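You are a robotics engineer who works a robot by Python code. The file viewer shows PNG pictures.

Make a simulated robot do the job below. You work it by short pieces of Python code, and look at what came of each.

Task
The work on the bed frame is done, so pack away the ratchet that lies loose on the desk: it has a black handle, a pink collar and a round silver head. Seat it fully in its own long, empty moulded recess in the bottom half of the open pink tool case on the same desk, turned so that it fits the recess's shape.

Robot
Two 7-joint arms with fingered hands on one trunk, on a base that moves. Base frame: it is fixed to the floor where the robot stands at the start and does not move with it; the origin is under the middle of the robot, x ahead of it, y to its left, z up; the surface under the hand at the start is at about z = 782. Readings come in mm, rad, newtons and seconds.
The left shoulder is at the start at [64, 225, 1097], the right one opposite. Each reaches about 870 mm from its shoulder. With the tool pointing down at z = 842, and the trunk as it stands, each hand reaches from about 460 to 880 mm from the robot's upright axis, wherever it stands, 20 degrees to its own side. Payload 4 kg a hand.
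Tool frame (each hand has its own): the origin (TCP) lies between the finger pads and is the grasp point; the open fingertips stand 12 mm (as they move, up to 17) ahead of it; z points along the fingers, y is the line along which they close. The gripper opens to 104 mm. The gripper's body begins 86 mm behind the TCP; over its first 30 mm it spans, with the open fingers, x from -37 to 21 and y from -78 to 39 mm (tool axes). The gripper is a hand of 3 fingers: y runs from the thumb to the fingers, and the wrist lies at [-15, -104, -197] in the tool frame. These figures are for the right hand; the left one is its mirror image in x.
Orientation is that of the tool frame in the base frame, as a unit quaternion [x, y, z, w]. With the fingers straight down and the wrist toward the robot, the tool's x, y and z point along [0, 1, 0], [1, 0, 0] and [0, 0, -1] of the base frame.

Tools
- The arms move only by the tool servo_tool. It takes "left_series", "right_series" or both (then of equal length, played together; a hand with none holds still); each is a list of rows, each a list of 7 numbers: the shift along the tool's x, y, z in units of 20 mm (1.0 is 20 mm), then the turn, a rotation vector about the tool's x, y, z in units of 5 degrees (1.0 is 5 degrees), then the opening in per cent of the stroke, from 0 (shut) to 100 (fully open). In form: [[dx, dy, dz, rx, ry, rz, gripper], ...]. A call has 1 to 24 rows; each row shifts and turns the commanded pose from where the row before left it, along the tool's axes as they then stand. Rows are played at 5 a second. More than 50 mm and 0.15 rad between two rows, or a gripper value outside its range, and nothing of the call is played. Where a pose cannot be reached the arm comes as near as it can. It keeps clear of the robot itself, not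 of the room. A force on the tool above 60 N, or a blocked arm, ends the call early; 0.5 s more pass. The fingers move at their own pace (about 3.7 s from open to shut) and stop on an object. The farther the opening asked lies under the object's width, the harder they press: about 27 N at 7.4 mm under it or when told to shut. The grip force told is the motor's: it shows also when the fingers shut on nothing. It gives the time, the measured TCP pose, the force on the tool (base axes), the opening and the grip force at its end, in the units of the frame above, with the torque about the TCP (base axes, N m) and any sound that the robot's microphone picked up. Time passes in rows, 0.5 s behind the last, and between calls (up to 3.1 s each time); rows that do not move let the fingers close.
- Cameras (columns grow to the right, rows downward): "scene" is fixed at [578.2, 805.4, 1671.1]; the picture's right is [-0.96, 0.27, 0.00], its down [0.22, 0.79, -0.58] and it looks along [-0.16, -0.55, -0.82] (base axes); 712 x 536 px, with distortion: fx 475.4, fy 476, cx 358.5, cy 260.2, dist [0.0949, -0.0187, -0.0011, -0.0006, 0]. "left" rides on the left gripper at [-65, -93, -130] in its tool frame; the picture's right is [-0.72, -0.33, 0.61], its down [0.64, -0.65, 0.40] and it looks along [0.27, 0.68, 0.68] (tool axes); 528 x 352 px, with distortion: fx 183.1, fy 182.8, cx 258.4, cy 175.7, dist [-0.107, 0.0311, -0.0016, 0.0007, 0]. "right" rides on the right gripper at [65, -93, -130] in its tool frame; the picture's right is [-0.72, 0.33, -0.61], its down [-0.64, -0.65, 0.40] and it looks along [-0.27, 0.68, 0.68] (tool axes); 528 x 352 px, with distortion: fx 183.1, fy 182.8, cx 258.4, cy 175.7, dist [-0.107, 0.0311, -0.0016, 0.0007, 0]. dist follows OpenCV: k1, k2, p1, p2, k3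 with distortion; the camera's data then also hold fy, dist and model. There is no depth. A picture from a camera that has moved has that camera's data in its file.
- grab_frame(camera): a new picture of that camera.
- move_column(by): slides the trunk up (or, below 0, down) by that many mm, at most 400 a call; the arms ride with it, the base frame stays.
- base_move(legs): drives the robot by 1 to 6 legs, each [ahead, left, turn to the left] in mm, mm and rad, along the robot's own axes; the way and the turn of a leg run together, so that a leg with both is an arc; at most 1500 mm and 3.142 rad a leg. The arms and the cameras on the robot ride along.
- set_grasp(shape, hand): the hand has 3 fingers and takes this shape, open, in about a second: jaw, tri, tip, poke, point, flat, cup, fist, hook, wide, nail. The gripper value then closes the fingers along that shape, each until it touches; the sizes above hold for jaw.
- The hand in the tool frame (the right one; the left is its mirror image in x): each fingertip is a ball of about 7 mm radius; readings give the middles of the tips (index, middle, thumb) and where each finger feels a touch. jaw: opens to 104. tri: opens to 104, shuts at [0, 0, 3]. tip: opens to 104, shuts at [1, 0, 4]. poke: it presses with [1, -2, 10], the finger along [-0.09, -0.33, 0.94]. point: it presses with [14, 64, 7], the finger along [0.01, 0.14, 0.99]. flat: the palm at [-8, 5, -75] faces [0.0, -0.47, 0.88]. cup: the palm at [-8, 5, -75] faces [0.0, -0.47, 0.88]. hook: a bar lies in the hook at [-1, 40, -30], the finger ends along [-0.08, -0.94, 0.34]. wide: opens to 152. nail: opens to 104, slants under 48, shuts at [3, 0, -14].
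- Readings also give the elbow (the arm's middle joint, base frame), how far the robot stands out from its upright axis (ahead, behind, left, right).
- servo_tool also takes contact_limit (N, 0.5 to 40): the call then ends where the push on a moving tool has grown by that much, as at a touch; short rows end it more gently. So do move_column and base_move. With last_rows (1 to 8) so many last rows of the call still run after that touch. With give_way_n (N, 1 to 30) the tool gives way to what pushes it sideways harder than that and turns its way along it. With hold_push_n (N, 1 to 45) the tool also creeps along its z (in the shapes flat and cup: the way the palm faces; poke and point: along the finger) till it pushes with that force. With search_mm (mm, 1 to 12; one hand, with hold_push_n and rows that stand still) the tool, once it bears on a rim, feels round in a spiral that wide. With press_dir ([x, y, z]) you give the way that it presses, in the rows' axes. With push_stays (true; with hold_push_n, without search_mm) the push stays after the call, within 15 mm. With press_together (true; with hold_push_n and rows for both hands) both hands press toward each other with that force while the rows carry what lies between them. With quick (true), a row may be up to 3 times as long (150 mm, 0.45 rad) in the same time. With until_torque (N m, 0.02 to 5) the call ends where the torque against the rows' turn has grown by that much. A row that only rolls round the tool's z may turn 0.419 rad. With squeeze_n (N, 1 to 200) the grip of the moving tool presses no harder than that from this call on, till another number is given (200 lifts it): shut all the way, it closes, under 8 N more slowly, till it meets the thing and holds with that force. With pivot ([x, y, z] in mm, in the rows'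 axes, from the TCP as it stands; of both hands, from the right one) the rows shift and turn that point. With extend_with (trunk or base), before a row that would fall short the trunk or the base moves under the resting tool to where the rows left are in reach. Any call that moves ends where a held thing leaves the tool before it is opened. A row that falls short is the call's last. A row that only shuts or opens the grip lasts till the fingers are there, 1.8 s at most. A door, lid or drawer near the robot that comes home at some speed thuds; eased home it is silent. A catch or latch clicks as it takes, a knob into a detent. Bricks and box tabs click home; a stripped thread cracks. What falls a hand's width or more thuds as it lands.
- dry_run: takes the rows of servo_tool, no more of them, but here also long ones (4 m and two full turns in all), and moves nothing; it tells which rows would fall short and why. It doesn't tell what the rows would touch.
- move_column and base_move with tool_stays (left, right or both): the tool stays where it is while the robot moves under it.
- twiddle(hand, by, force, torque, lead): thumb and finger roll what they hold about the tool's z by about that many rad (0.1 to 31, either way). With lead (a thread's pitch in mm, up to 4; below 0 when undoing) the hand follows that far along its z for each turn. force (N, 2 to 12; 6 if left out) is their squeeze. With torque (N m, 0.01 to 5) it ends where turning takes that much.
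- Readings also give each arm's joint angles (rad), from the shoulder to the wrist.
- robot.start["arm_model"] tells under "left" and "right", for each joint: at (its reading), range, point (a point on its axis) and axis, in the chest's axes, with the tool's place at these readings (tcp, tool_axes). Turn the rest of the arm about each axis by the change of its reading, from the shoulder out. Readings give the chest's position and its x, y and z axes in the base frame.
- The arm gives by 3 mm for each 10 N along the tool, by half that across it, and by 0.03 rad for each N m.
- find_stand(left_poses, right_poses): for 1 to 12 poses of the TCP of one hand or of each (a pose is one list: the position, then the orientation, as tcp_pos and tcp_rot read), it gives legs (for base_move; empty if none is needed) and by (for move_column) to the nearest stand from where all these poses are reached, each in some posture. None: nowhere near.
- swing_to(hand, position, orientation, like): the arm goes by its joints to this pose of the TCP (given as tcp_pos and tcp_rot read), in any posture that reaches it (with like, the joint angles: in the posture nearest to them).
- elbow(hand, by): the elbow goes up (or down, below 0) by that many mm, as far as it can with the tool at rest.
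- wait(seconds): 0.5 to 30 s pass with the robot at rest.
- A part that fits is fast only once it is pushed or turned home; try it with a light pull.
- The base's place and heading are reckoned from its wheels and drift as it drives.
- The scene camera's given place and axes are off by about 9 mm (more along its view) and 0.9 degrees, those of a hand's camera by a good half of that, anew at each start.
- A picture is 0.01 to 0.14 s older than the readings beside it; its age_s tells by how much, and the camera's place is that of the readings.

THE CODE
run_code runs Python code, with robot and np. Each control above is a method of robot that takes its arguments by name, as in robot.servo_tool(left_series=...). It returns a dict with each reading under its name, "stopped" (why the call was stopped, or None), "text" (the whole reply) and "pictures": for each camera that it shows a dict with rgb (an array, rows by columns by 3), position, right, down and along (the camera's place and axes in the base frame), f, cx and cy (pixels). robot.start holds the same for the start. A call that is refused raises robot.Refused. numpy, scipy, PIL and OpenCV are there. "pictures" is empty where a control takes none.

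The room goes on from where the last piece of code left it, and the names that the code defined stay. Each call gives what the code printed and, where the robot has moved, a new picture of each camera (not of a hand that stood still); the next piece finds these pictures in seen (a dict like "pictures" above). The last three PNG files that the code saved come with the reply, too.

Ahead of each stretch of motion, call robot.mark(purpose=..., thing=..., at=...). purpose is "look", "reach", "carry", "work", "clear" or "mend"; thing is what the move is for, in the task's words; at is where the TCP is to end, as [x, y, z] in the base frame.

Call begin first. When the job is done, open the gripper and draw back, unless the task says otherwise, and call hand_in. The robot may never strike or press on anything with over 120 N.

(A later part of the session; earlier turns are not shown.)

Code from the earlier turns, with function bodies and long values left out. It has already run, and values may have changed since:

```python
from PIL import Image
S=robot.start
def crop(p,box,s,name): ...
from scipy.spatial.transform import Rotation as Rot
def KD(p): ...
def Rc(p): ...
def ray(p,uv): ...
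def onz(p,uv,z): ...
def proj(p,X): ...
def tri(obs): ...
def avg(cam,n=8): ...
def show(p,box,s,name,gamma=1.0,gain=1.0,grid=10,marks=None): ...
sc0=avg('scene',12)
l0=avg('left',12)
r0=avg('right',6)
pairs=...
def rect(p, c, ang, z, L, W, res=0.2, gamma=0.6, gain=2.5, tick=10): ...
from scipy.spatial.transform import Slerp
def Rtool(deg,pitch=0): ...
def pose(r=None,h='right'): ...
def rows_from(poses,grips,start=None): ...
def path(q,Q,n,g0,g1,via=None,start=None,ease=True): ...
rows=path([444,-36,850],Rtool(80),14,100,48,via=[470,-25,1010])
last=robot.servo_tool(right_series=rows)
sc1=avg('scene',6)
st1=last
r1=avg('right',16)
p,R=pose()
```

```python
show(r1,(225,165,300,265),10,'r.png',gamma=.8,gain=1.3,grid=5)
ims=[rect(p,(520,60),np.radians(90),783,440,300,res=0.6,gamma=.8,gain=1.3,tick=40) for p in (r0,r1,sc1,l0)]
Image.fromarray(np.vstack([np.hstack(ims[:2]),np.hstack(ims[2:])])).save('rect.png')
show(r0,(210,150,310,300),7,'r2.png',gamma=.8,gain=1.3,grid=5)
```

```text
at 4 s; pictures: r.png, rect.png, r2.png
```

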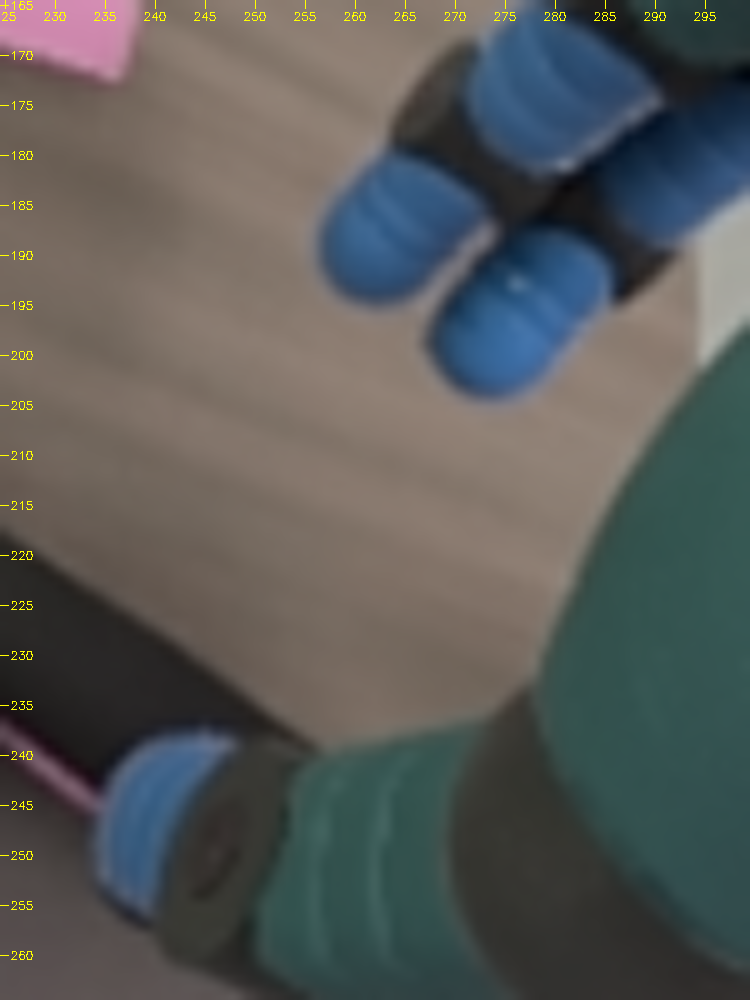

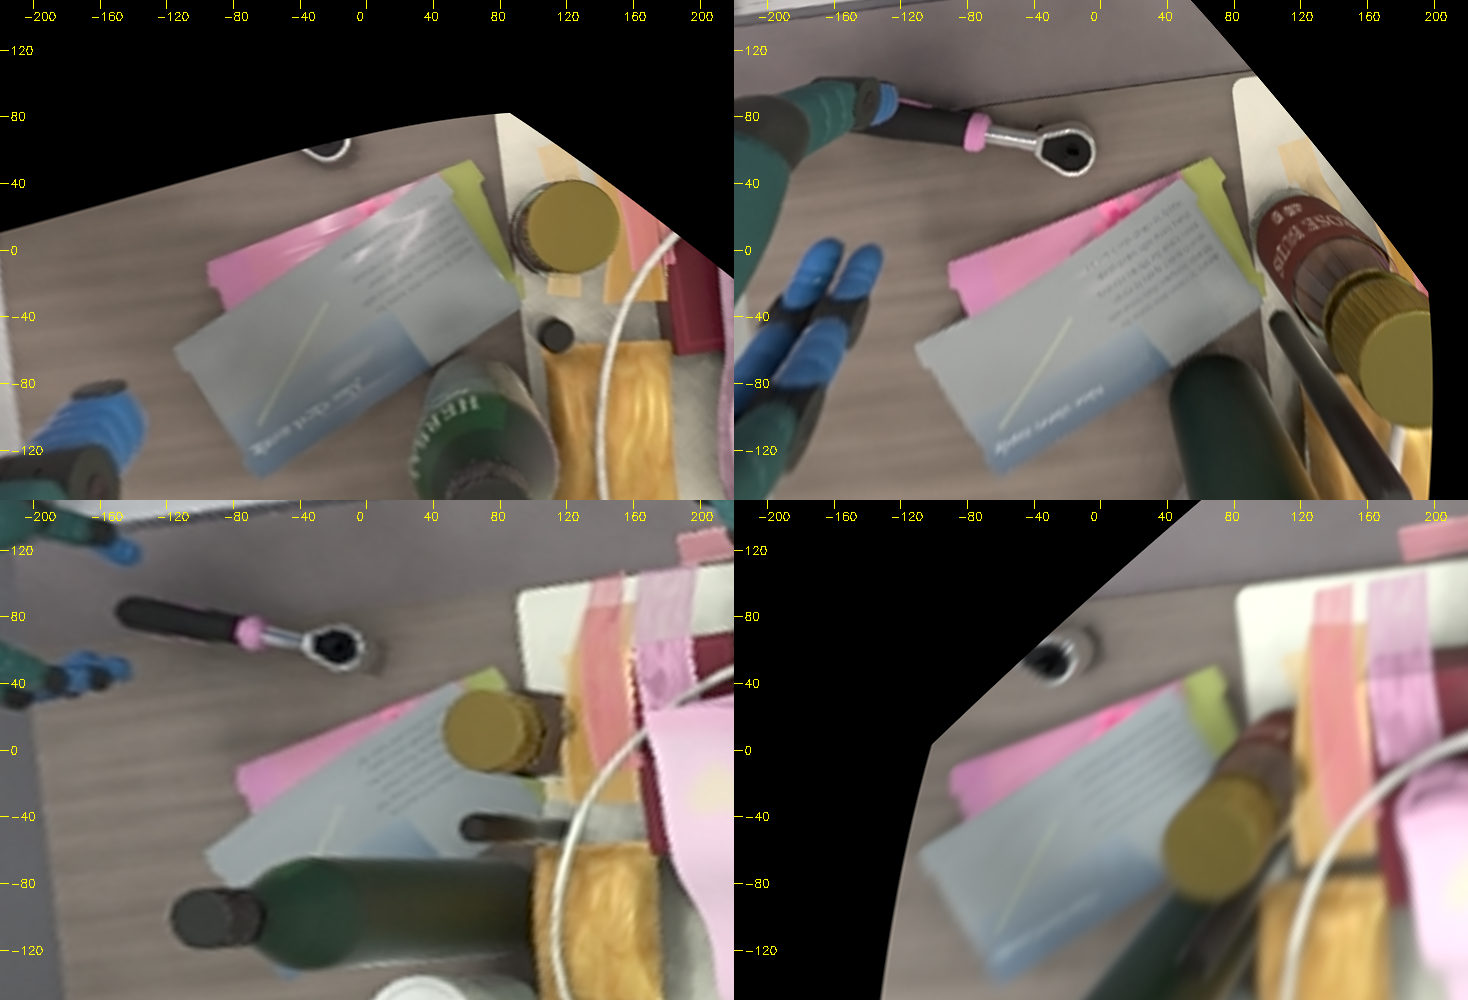

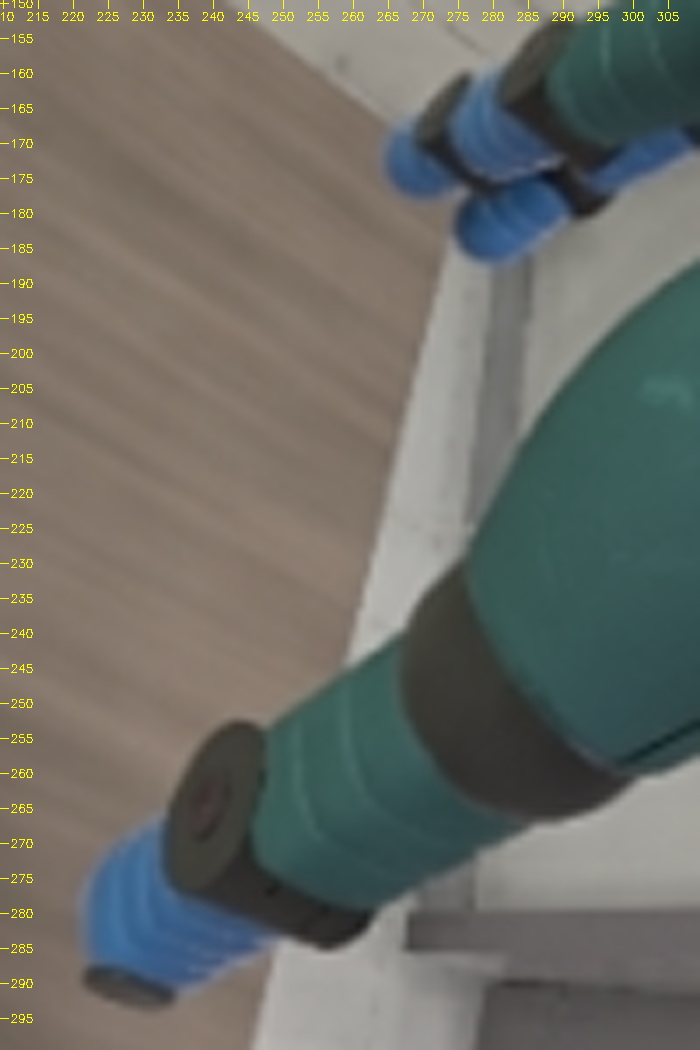

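```python
from scipy.optimize import least_squares
def corr(p,d):
    q=dict(p); R=Rc(p); q['position']=p['position']+R@d[:3]; R2=R@Rot.from_rotvec(np.radians(d[3:6])).as_matrix()
    q['right'],q['down'],q['along']=R2.T; return q
def rp(p,xy,off):
    a=-220+(xy[0]-off[0])*.6;b=150-(xy[1]-off[1])*.6
    return proj(p,[520-b,60+a,783])[0]
V={'r0':(r0,'right'),'r1':(r1,'right'),'sc':(sc1,'scene'),'l0':(l0,'left')}
offs={'r0':(0,0),'r1':(734,0),'sc':(0,500),'l0':(734,500)}
raw={'A':{'r0':(174,349),'r1':(914,347),'sc':(205,857),'l0':(918,854)},
'P':{'r0':(206,264),'r1':(948,264),'sc':(236,768),'l0':(949,771)},
'l1':{'r0':(259,424),'r1':(1002,429)},
'l2':{'r0':(327,303),'r1':(1071,318),'sc':(342,806),'l0':(1056,822)},
'G':{'r0':(471,160),'r1':(1213,157),'sc':(497,668),'l0':(1217,667)},
'B':{'r0':(262,478),'r1':(1001,476),'l0':(1003,984)}}
F={k:{v:rp(V[v][0],xy,offs[v]) for v,xy in o.items()} for k,o in raw.items()}
for k in ['sock1','sock2','sock3','sock4']: F[k]={'sc':pairs[k][0],'l0':pairs[k][1]}
F['collarR']={'sc':(319.2,197.3),'r1':(206.3,214.3)}
F['stub']={'sc':(320.4,212.7),'r1':(166,181),'l0':(507,48)}
F['bottle']={'sc':(249.5,204),'r0':(159,200)}
F['jar']={'sc':(309,246),'r0':(45,270),'l0':(389,81)}
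def tips(st,h='right'):
    p,R=pose(st,h); return p+R.apply(np.array(st[h+'_fingertips']))
KN=[('r1',X,uv,s) for X,uv,s in zip(tips(st1),[(262.3,188.8),(273.6,198.2),(243.5,248)],[.6,.6,1.2])]
KN+=[('r0',X,uv,s) for X,uv,s in zip(tips(S),[(269.7,172.3),(280,181.7),(232,280.5)],[.6,.6,1.5])]
ZP={'G':(783,1.5)}
cams=['right','scene','left']
def BA(verbose=True):
    keys=list(F); X0=[tri([(V[v][0],uv) for v,uv in F[k].items()])[0] for k in keys]
    def res(x):
        D={c:x[6*i:6*i+6] for i,c in enumerate(cams)}; C={v:corr(p,D[c]) for v,(p,c) in V.items()}; r=[]
        for c in cams: r+=list(D[c]/(np.array([6,6,10,.6,.6,.6])*(1 if c=='scene' else .55)))
        for i,k in enumerate(keys):
            X=x[18+3*i:21+3*i]
            for v,uv in F[k].items(): r+=list((proj(C[v],X)[0]-uv)/(1 if v[0]=='l' else .6))
            if k in ZP: r.append((X[2]-ZP[k][0])/ZP[k][1])
        for v,X,uv,s in KN: r+=list((proj(C[v],X)[0]-uv)/s)
        return np.array(r)
    o=least_squares(res,np.r_[np.zeros(18),np.ravel(X0)],loss='soft_l1')
    D={c:o.x[6*i:6*i+6] for i,c in enumerate(cams)};P={k:o.x[18+3*i:21+3*i] for i,k in enumerate(keys)}
    if verbose:
        print(D); print('rms',np.sqrt(np.mean(o.fun**2)))
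        for k in keys: print(k,P[k],{v:np.round(proj(corr(V[v][0],D[V[v][1]]),P[k])[0]-uv,1).tolist() for v,uv in F[k].items()})
        print([np.round(proj(corr(V[v][0],D[V[v][1]]),X)[0]-uv,1).tolist() for v,X,uv,s in KN])
    return D,P
D,P=BA()
c1=corr(r1,D['right']); cs=corr(sc1,D['scene'])
Image.fromarray(np.vstack([rect(c,(448,-10),np.radians(80),792,200,60,gamma=.7,gain=1.5) for c in (c1,cs)])).save('rect.png')
show(sc1,(280,120,360,230),9,'s.png',marks=proj(cs,tips(st1)))
```

```text
{'right': array([-2.24, -5.75,  2.12, -0.09, -0.23,  0.63]), 'scene': array([ -2.35,  -3.16, -15.15,   0.05,   0.14,   0.13]), 'left': array([-1.05,  1.16,  1.61, -0.02, -0.01,  0.02])}
rms 0.5741396902846877
A [582.99 -47.49 781.65] {'r0': [0.4, -0.2], 'r1': [-0.1, -0.0], 'sc': [0.6, -0.1], 'l0': [-0.0, 0.1]}
P [531.38 -26.14 784.25] {'r0': [-0.3, 0.0], 'r1': [0.1, 0.0], 'sc': [-0.4, 0.1], 'l0': [0.1, -0.1]}
l1 [626.36   5.55 787.09] {'r0': [-0.2, -0.1], 'r1': [0.2, 0.1]}
l2 [554.54  46.83 794.16] {'r0': [0.0, 0.2], 'r1': [-0.1, 0.0], 'sc': [-0.2, 0.0], 'l0': [-0.3, -0.2]}
G [470.34 132.38 783.16] {'r0': [-0.6, -0.2], 'r1': [0.3, 0.1], 'sc': [-0.2, 0.1], 'l0': [0.1, -0.2]}
B [659.82   4.64 782.78] {'r0': [0.3, 0.1], 'r1': [-0.2, -0.1], 'l0': [0.0, 0.0]}
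sock1 [301.61 533.67 817.16] {'sc': [-0.1, 0.0], 'l0': [-0.0, 0.2]}
sock2 [298.77 554.36 817.88] {'sc': [0.1, -0.0], 'l0': [0.0, -0.1]}
sock3 [298.05 573.98 817.78] {'sc': [0.0, -0.0], 'l0': [0.0, -0.0]}
sock4 [295.3  592.51 818.24] {'sc': [0.1, -0.0], 'l0': [0.0, -0.1]}
collarR [448.66  -5.76 794.05] {'sc': [0.3, 0.2], 'r1': [0.1, -0.1]}
stub [458.53  48.49 799.04] {'sc': [0.2, 0.1], 'r1': [0.1, -0.1], 'l0': [0.2, 0.3]}
bottle [615.03 132.4  968.56] {'sc': [-1.1, -0.1], 'r0': [-0.3, 0.2]}
jar [511.67 180.99 854.27] {'sc': [0.4, -0.3], 'r0': [0.1, -0.0], 'l0': [-0.4, 0.3]}
[[1.2, 1.0], [-0.1, 0.4], [0.6, 0.8], [-0.2, -0.8], [-0.2, -0.9], [-2.1, -1.2]]
at 4 s; pictures: rect.png, s.png
```

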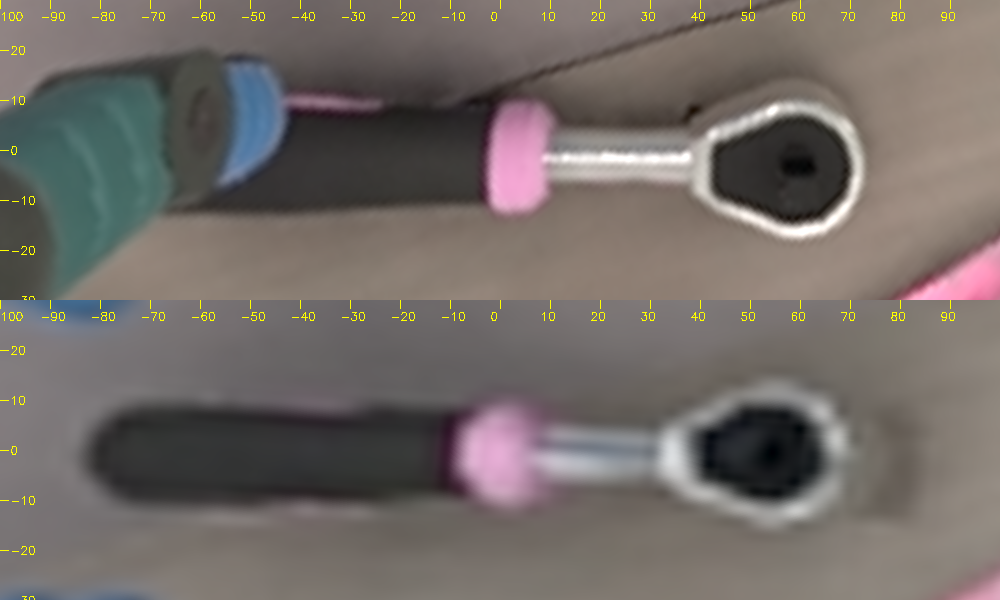

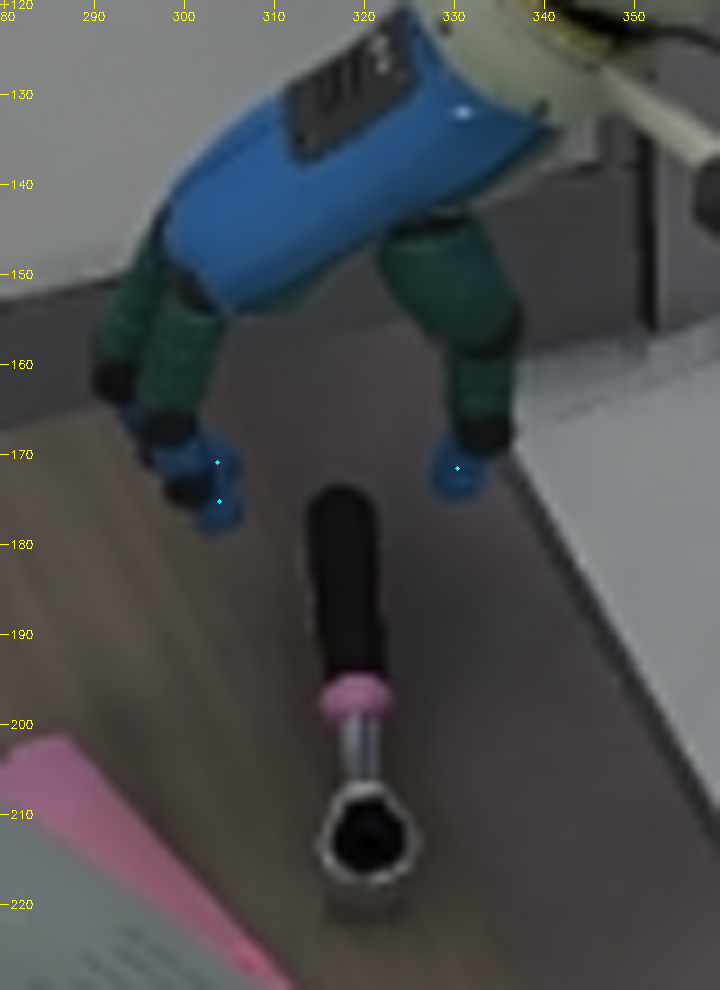

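```python
def brief(r,h='right'):
    print('stopped:',r['stopped'])
    for l in r['text'].split('\n'):
        if not l.startswith('left' if h=='right' else 'right') and not l.startswith(('chest','trunk')): print(l)
last=robot.servo_tool(right_series=path([443.7,-39,796.3],Rtool(80),7,48,40),contact_limit=4); brief(last)
r2=avg('right',8); st2=last; sc2=avg('scene',6)
c2=corr(r2,D['right'])
show(r2,(140,110,310,260),7,'r.png',gamma=.7,gain=1.4)
Image.fromarray(np.vstack([rect(c,(448,-10),np.radians(80),792,200,60,gamma=.7,gain=1.5) for c in (c1,c2)])).save('rect.png')
print(r2['position'])
```

```text
stopped: None
clock: 6.9
right_tcp_pos: [443.1, -39.8, 793.0]
right_tcp_rot: [0.766, 0.642, 0.002, -0.001]
right_contact_force: [0.5, 0.4, 0.6]
right_torque: [0.02, 0.01, 0.03]
right_finger_gap: 41.5
right_gripper_force: 0.1
right_shape: jaw
right_fingertips: [[6.8, 27.2, 3.7], [-11.0, 28.0, 4.2], [0.6, -27.8, 3.4]]
right_joint angles: [1.215, 0.733, -1.464, 2.255, 0.625, -1.689, 1.962]
right_elbow: [372.3, -353.5, 1045.3]
right joints allow a turn about the tool's z of: [1.047, -1.396]
robot x, y, heading: [-2.5, 1.3, 0.002]
stands out: [506.0, 305.0, 600.0, 418.0]
[363.7  39.6 922.5]
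at 7 s; pictures: scene, right, r.png, rect.png
```

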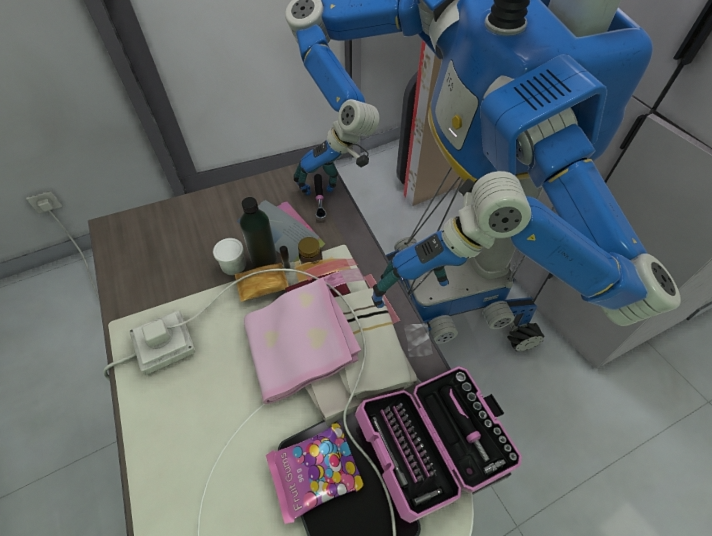

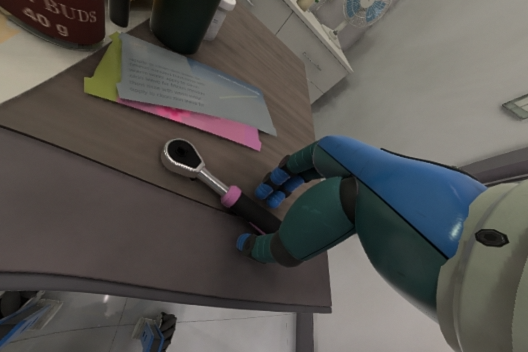

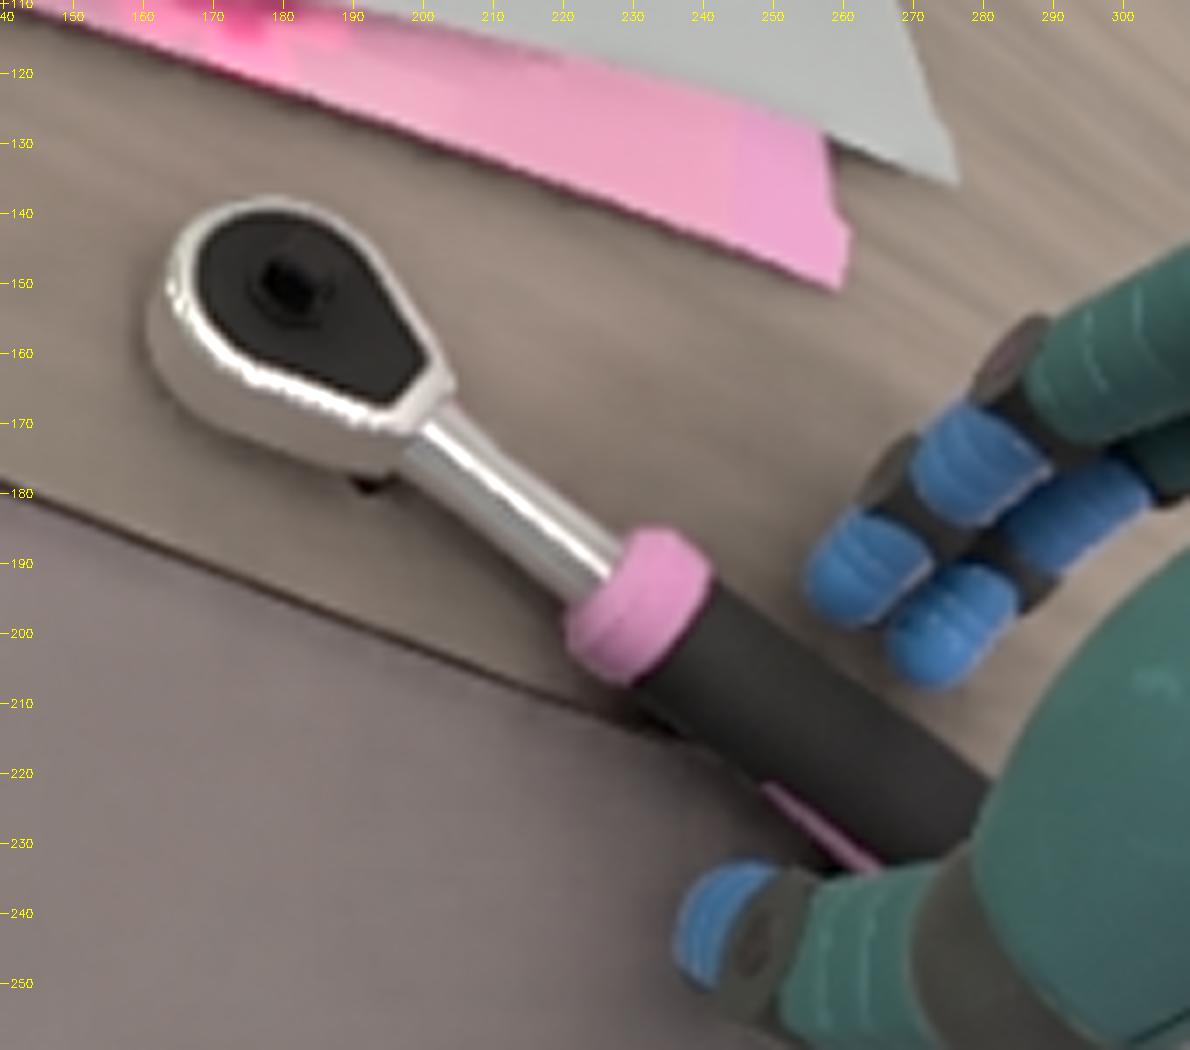

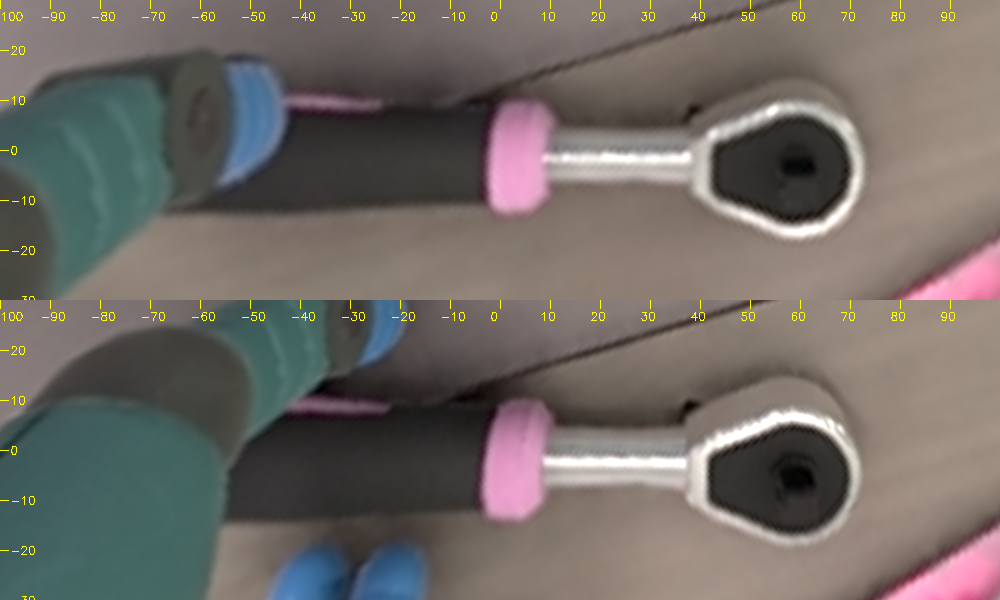

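```python
last=robot.servo_tool(right_series=[[0,0.02,-0.17,0,0,0,30],[0,0,0,0,0,0,0],[0,0,0,0,0,0,0]],squeeze_n=22); brief(last)
r3=avg('right',8); st3=last
c3=corr(r3,D['right'])
show(r3,(140,110,310,260),7,'r.png',gamma=.7,gain=1.4)
Image.fromarray(np.vstack([rect(c,(448,-10),np.radians(80),792,200,60,gamma=.7,gain=1.5) for c in (c2,c3)])).save('rect.png')
```

```text
stopped: None
clock: 8.8
right_tcp_pos: [445.2, -39.9, 796.7]
right_tcp_rot: [0.767, 0.642, 0.002, -0.001]
right_contact_force: [-0.2, -0.2, 0.2]
right_mean force: [0.22, 0.11, 0.17]
right_torque: [0.01, 0.01, -0.01]
right_finger_gap: 15.2
right_gripper_force: 22.1
right_shape: jaw
right_fingertips: [[7.1, 12.8, 4.3], [-11.2, 14.7, 2.6], [0.3, -15.9, 2.6]]
right_touch: [[6.8, 9.0, 4.9], [-11.0, 10.4, 4.5], [-0.1, -11.2, 2.9]]
right_joint angles: [1.218, 0.735, -1.457, 2.257, 0.634, -1.693, 1.96]
right_elbow: [373.4, -356.5, 1044.9]
right joints allow a turn about the tool's z of: [1.047, -1.396]
robot x, y, heading: [-2.5, 1.3, 0.002]
stands out: [497.0, 305.0, 600.0, 419.0]
at 9 s; pictures: scene, right, r.png, rect.png
```

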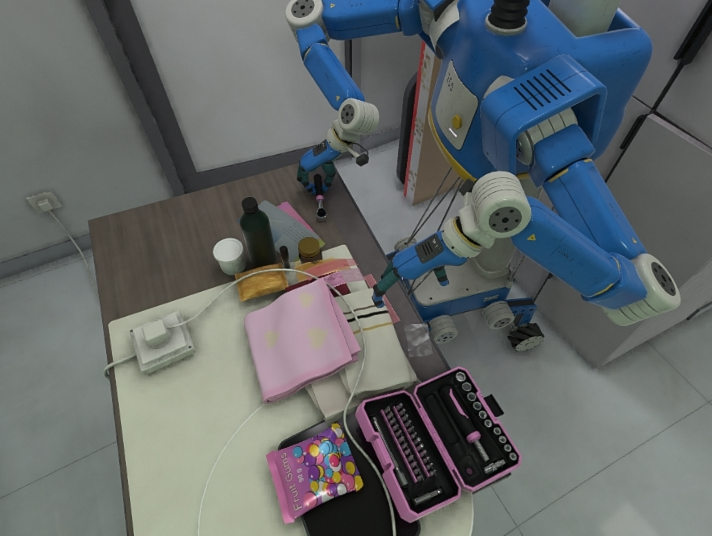

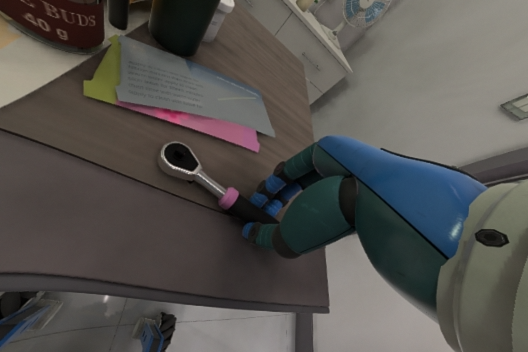

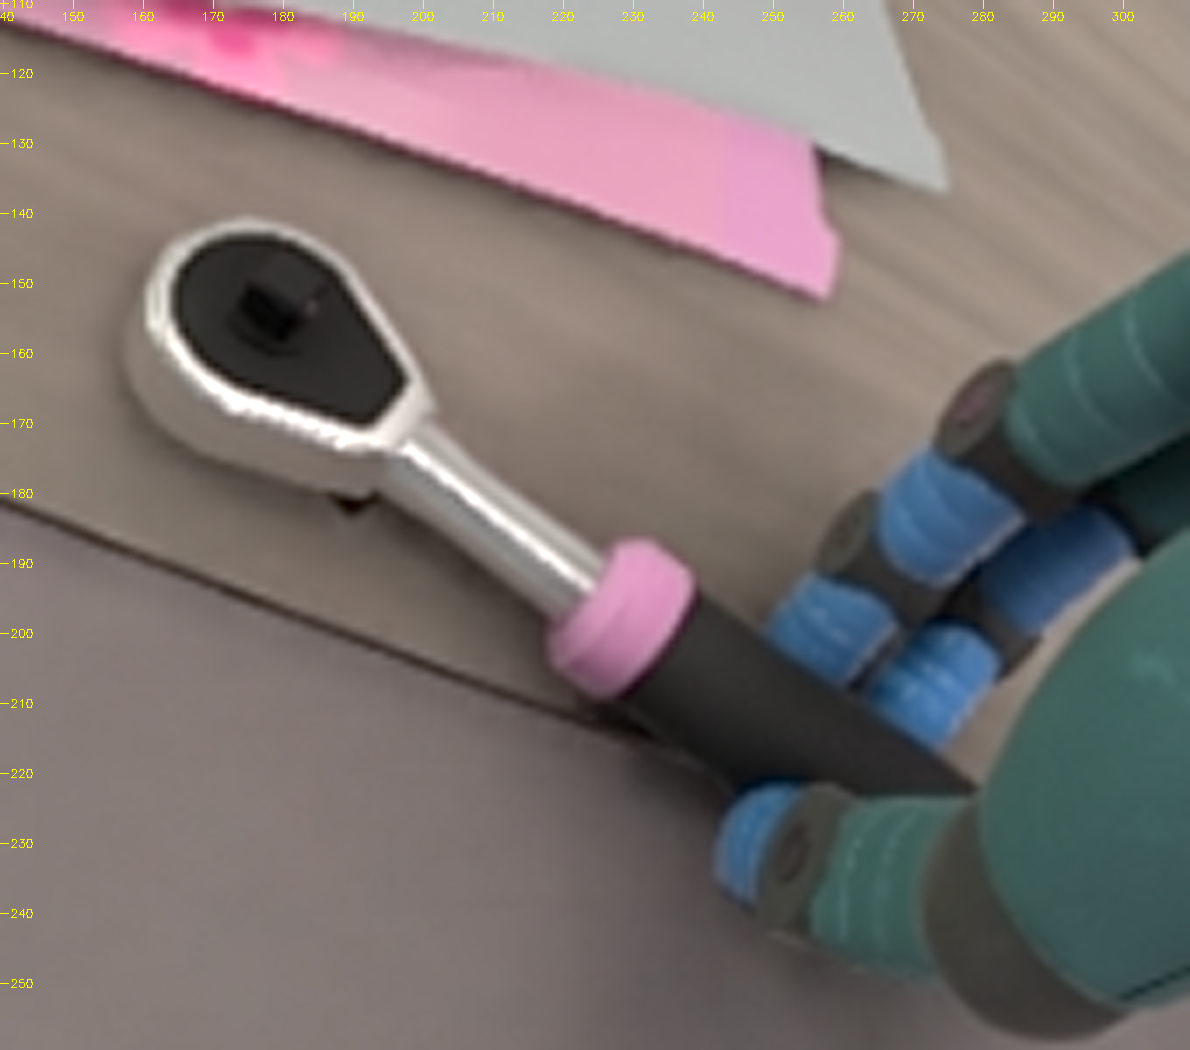

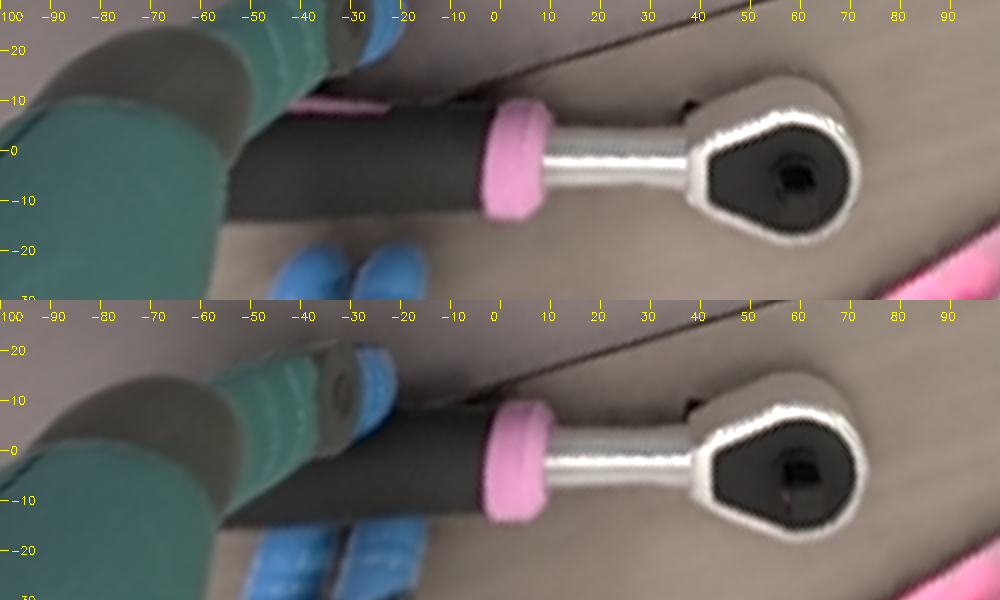

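```python
for uv in [(105,300),(125,345),(150,270),(185,232),(60,345),(0,100),(0,0)]: print(uv,onz(l0,uv,0),onz(l0,uv,400))
for uv in [(712,536),(600,536),(480,536),(525,337),(443,330),(500,315)]: print('sc',uv,onz(sc0,uv,0))
print(proj(l0,[[330,950,990],[330,1100,1000],[200,1100,1000],[0,800,0],[250,800,0],[300,690,0]]))
show(l0,(0,0,528,352),2,'l.png',gamma=.8,grid=40)
rows=path([412,70,900],Rtool(98),12,0,0,via=[445,-40,900])
print(robot.dry_run(right_series=rows)['text'])
p0=pose()
print(robot.dry_run(right_series=rows_from([(np.array([412,77,900.]),Rtool(98)),(np.array([412,77,822.]),Rtool(98,12)),(np.array([400,165,815.]),Rtool(98,0))],[0,0,0]))['text'])
```

```text
(105, 300) [1616.97 4174.25    0.  ] [1140.81 2812.44  400.  ]
(125, 345) [ 800.65 3182.21    0.  ] [ 615.99 2174.64  400.  ]
(150, 270) [1437.93 2704.75    0.  ] [1025.71 1867.67  400.  ]
(185, 232) [1518.05 1913.32    0.  ] [1077.22 1358.84  400.  ]
(60, 345) [1544.93 5810.85    0.  ] [1094.5  3864.64  400.  ]
(0, 100) [-3520.24 -2432.45     0.  ] [-2162.   -1435.14   400.  ]
(0, 0) [-3015.74  -889.53     0.  ] [-1837.65  -443.17   400.  ]
sc (712, 536) [-468.7   906.08    0.  ]
sc (600, 536) [-158.38  829.42    0.  ]
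sc (480, 536) [182.57 741.43   0.  ]
sc (525, 337) [-256.82  192.62   -0.  ]
sc (443, 330) [31.59 82.14  0.  ]
sc (500, 315) [-208.12   80.94   -0.  ]
[[  16.05  444.69]
 [ -73.17  519.39]
 [-891.8  1713.88]
 [ 371.85  398.81]
 [ 333.89  324.25]
 [ 346.47  304.29]]
every row is in reach
right fingertips at the last pose, as now bent (base frame): [[422.0, 78.0, 896.0], [427.0, 61.0, 897.0], [394.0, 67.0, 897.0]]
every row is in reach
right fingertips at the last pose, as now bent (base frame): [[410.0, 173.0, 811.0], [415.0, 156.0, 812.0], [382.0, 162.0, 812.0]]
at 9 s; pictures: scene, l.png
```

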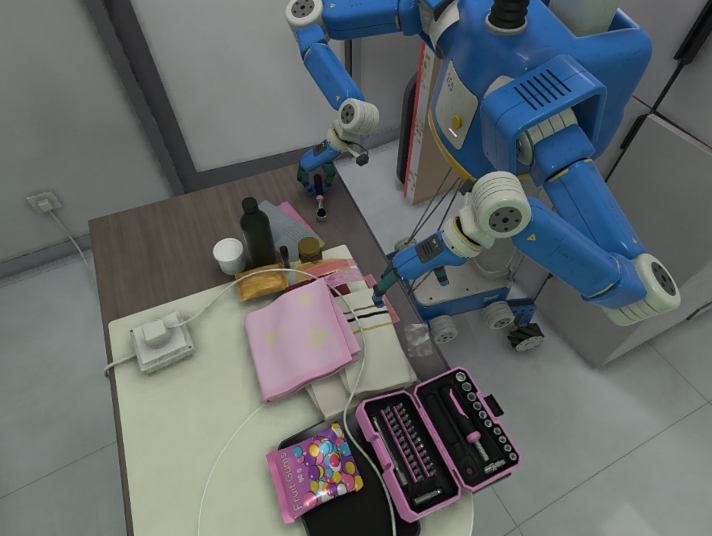

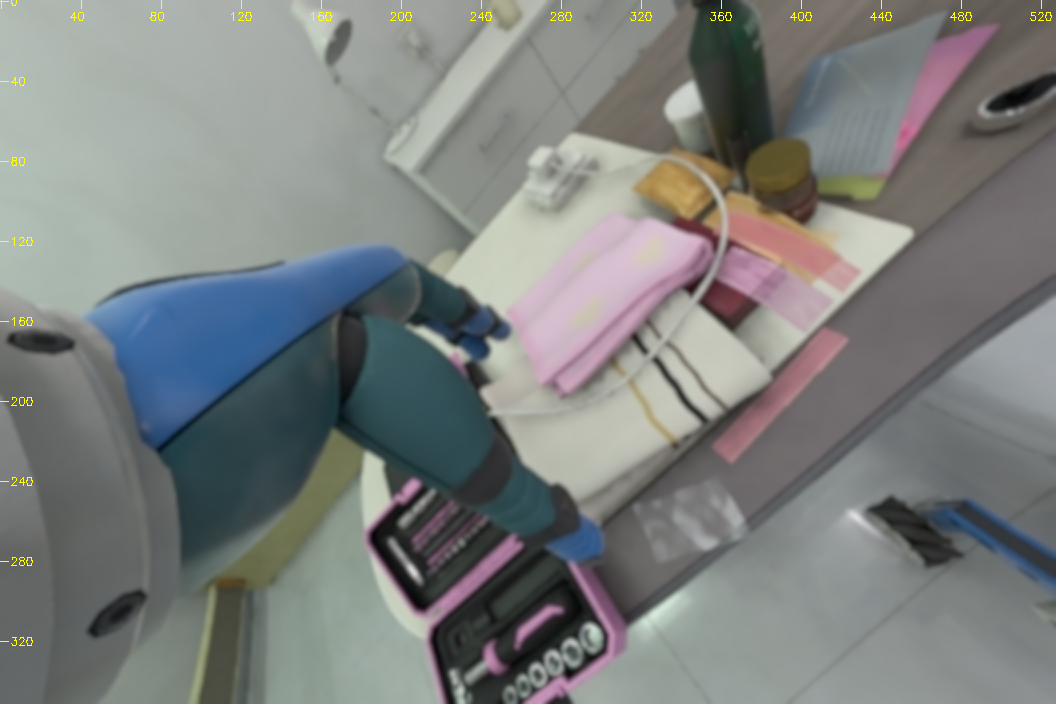

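```python
robot.mark(purpose="carry",thing="ratchet",at=[361,596,824])
last=robot.servo_tool(right_series=path([421,70,900],Rtool(98),12,0,0,via=[445,-40,900])); brief(last)
r4=avg('right',8); st4=last; sc4=avg('scene',6); l4=avg('left',8)
show(r4,(140,110,310,260),7,'r.png',gamma=.7,gain=1.4)
show(sc4,(290,150,400,260),9,'s.png',gamma=.8,gain=1.3)
```

```text
stopped: None
clock: 11.4
right_tcp_pos: [418.8, 68.4, 900.1]
right_tcp_rot: [0.657, 0.754, -0.002, 0.001]
right_contact_force: [0.2, 0.2, -1.5]
right_torque: [-0.07, -0.02, 0.01]
right_finger_gap: 14.7
right_gripper_force: 22.4
right_shape: jaw
right_fingertips: [[2.8, 13.2, 4.2], [-10.1, 13.2, 2.8], [1.3, -16.3, 2.6]]
right_touch: [[2.8, 8.5, 4.9], [-9.8, 9.4, 4.0], [-0.1, -12.0, 3.8]]
right_joint angles: [1.464, 0.527, -1.288, 2.203, 0.897, -1.714, 1.775]
right_elbow: [409.0, -271.5, 1101.9]
right joints allow a turn about the tool's z of: [1.396, -4.538]
robot x, y, heading: [-2.5, 1.3, 0.002]
stands out: [475.0, 305.0, 601.0, 330.0]
at 11 s; pictures: scene, right, r.png, s.png
```

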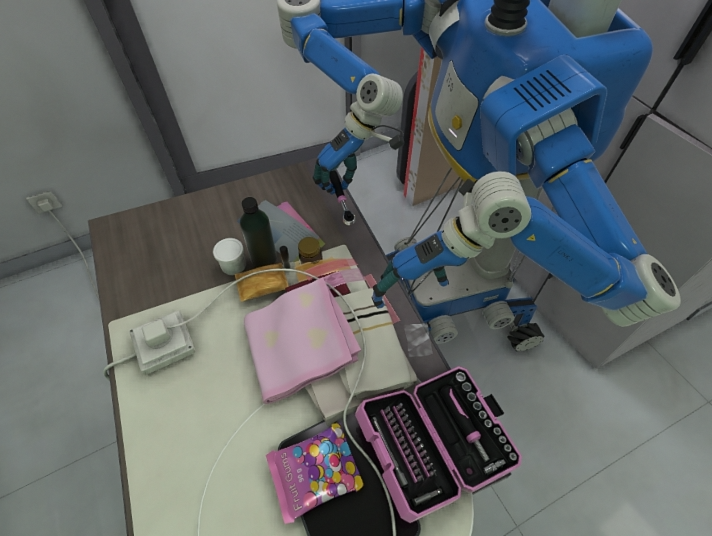

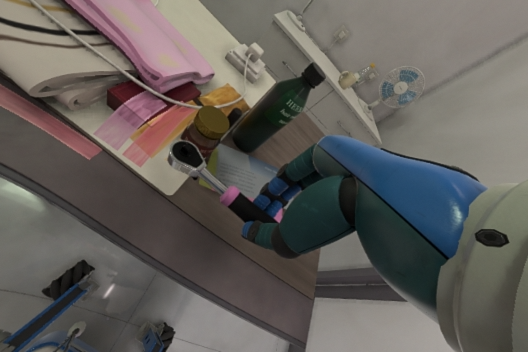

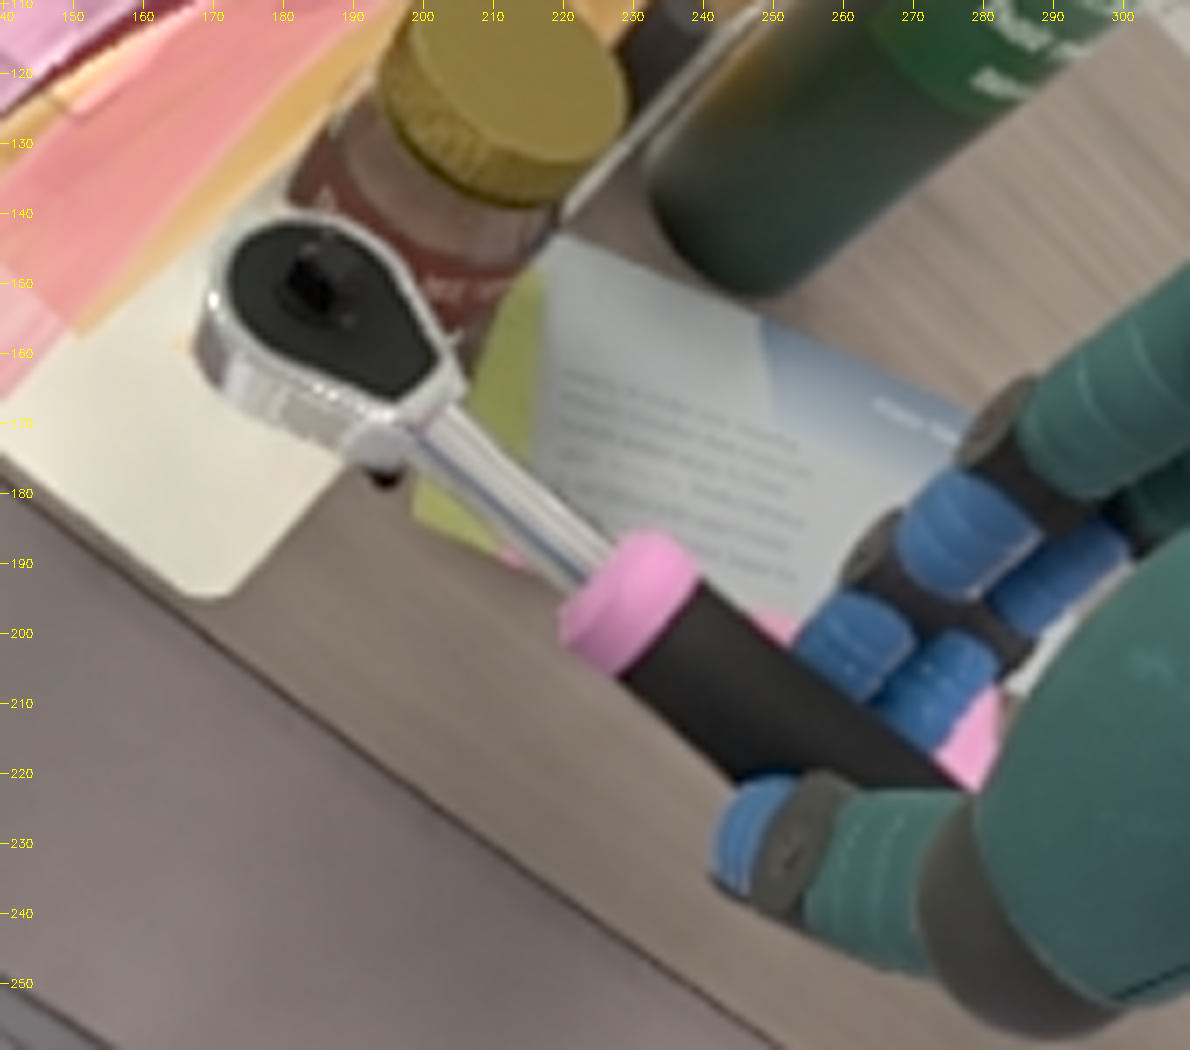

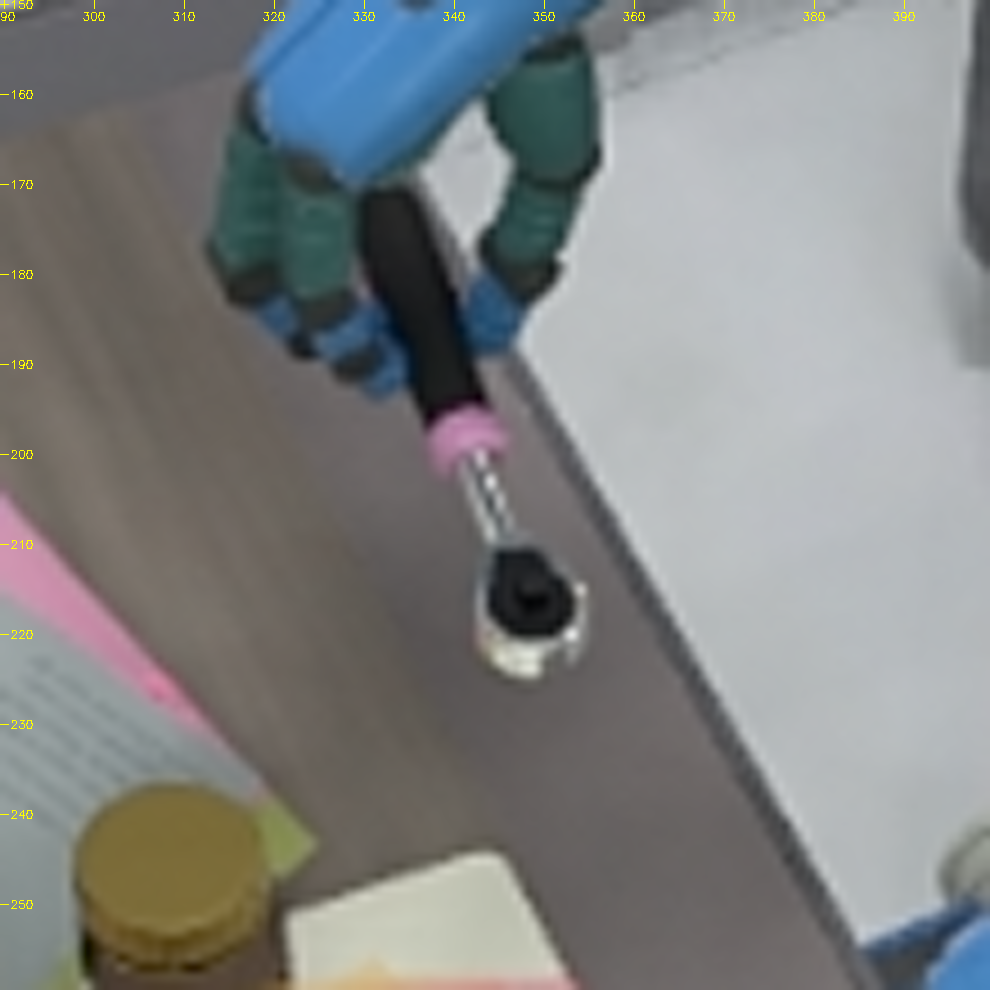

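```python
last=robot.base_move(legs=[[-58,522,0]]); brief(last)
r5=avg('right',16); st5=last; sc5=avg('scene',8); l5=avg('left',8)
show(r5,(100,110,310,300),6,'r.png',gamma=.7,gain=3)
show(sc5,(380,330,540,510),6,'s.png',gamma=.7,gain=2)
```

```text
stopped: None
clock: 15.0
right_tcp_pos: [354.7, 603.9, 900.4]
right_tcp_rot: [0.654, 0.756, -0.002, 0.0]
right_contact_force: [0.3, 0.1, -1.4]
right_torque: [-0.04, -0.02, 0.01]
right_finger_gap: 14.1
right_gripper_force: 22.2
right_shape: jaw
right_fingertips: [[2.8, 13.2, 4.2], [-10.9, 14.6, 2.8], [-1.0, -16.1, 3.6]]
right_touch: [[2.2, 9.0, 4.6], [-10.6, 9.0, 3.9], [-2.5, -10.6, 3.3]]
right_joint angles: [1.464, 0.525, -1.286, 2.204, 0.897, -1.716, 1.777]
right_elbow: [347.5, 265.0, 1102.4]
robot x, y, heading: [-62.1, 530.0, 0.007]
stands out: [475.0, 318.0, 601.0, 330.0]
at 15 s; pictures: scene, right, left, r.png, s.png
```

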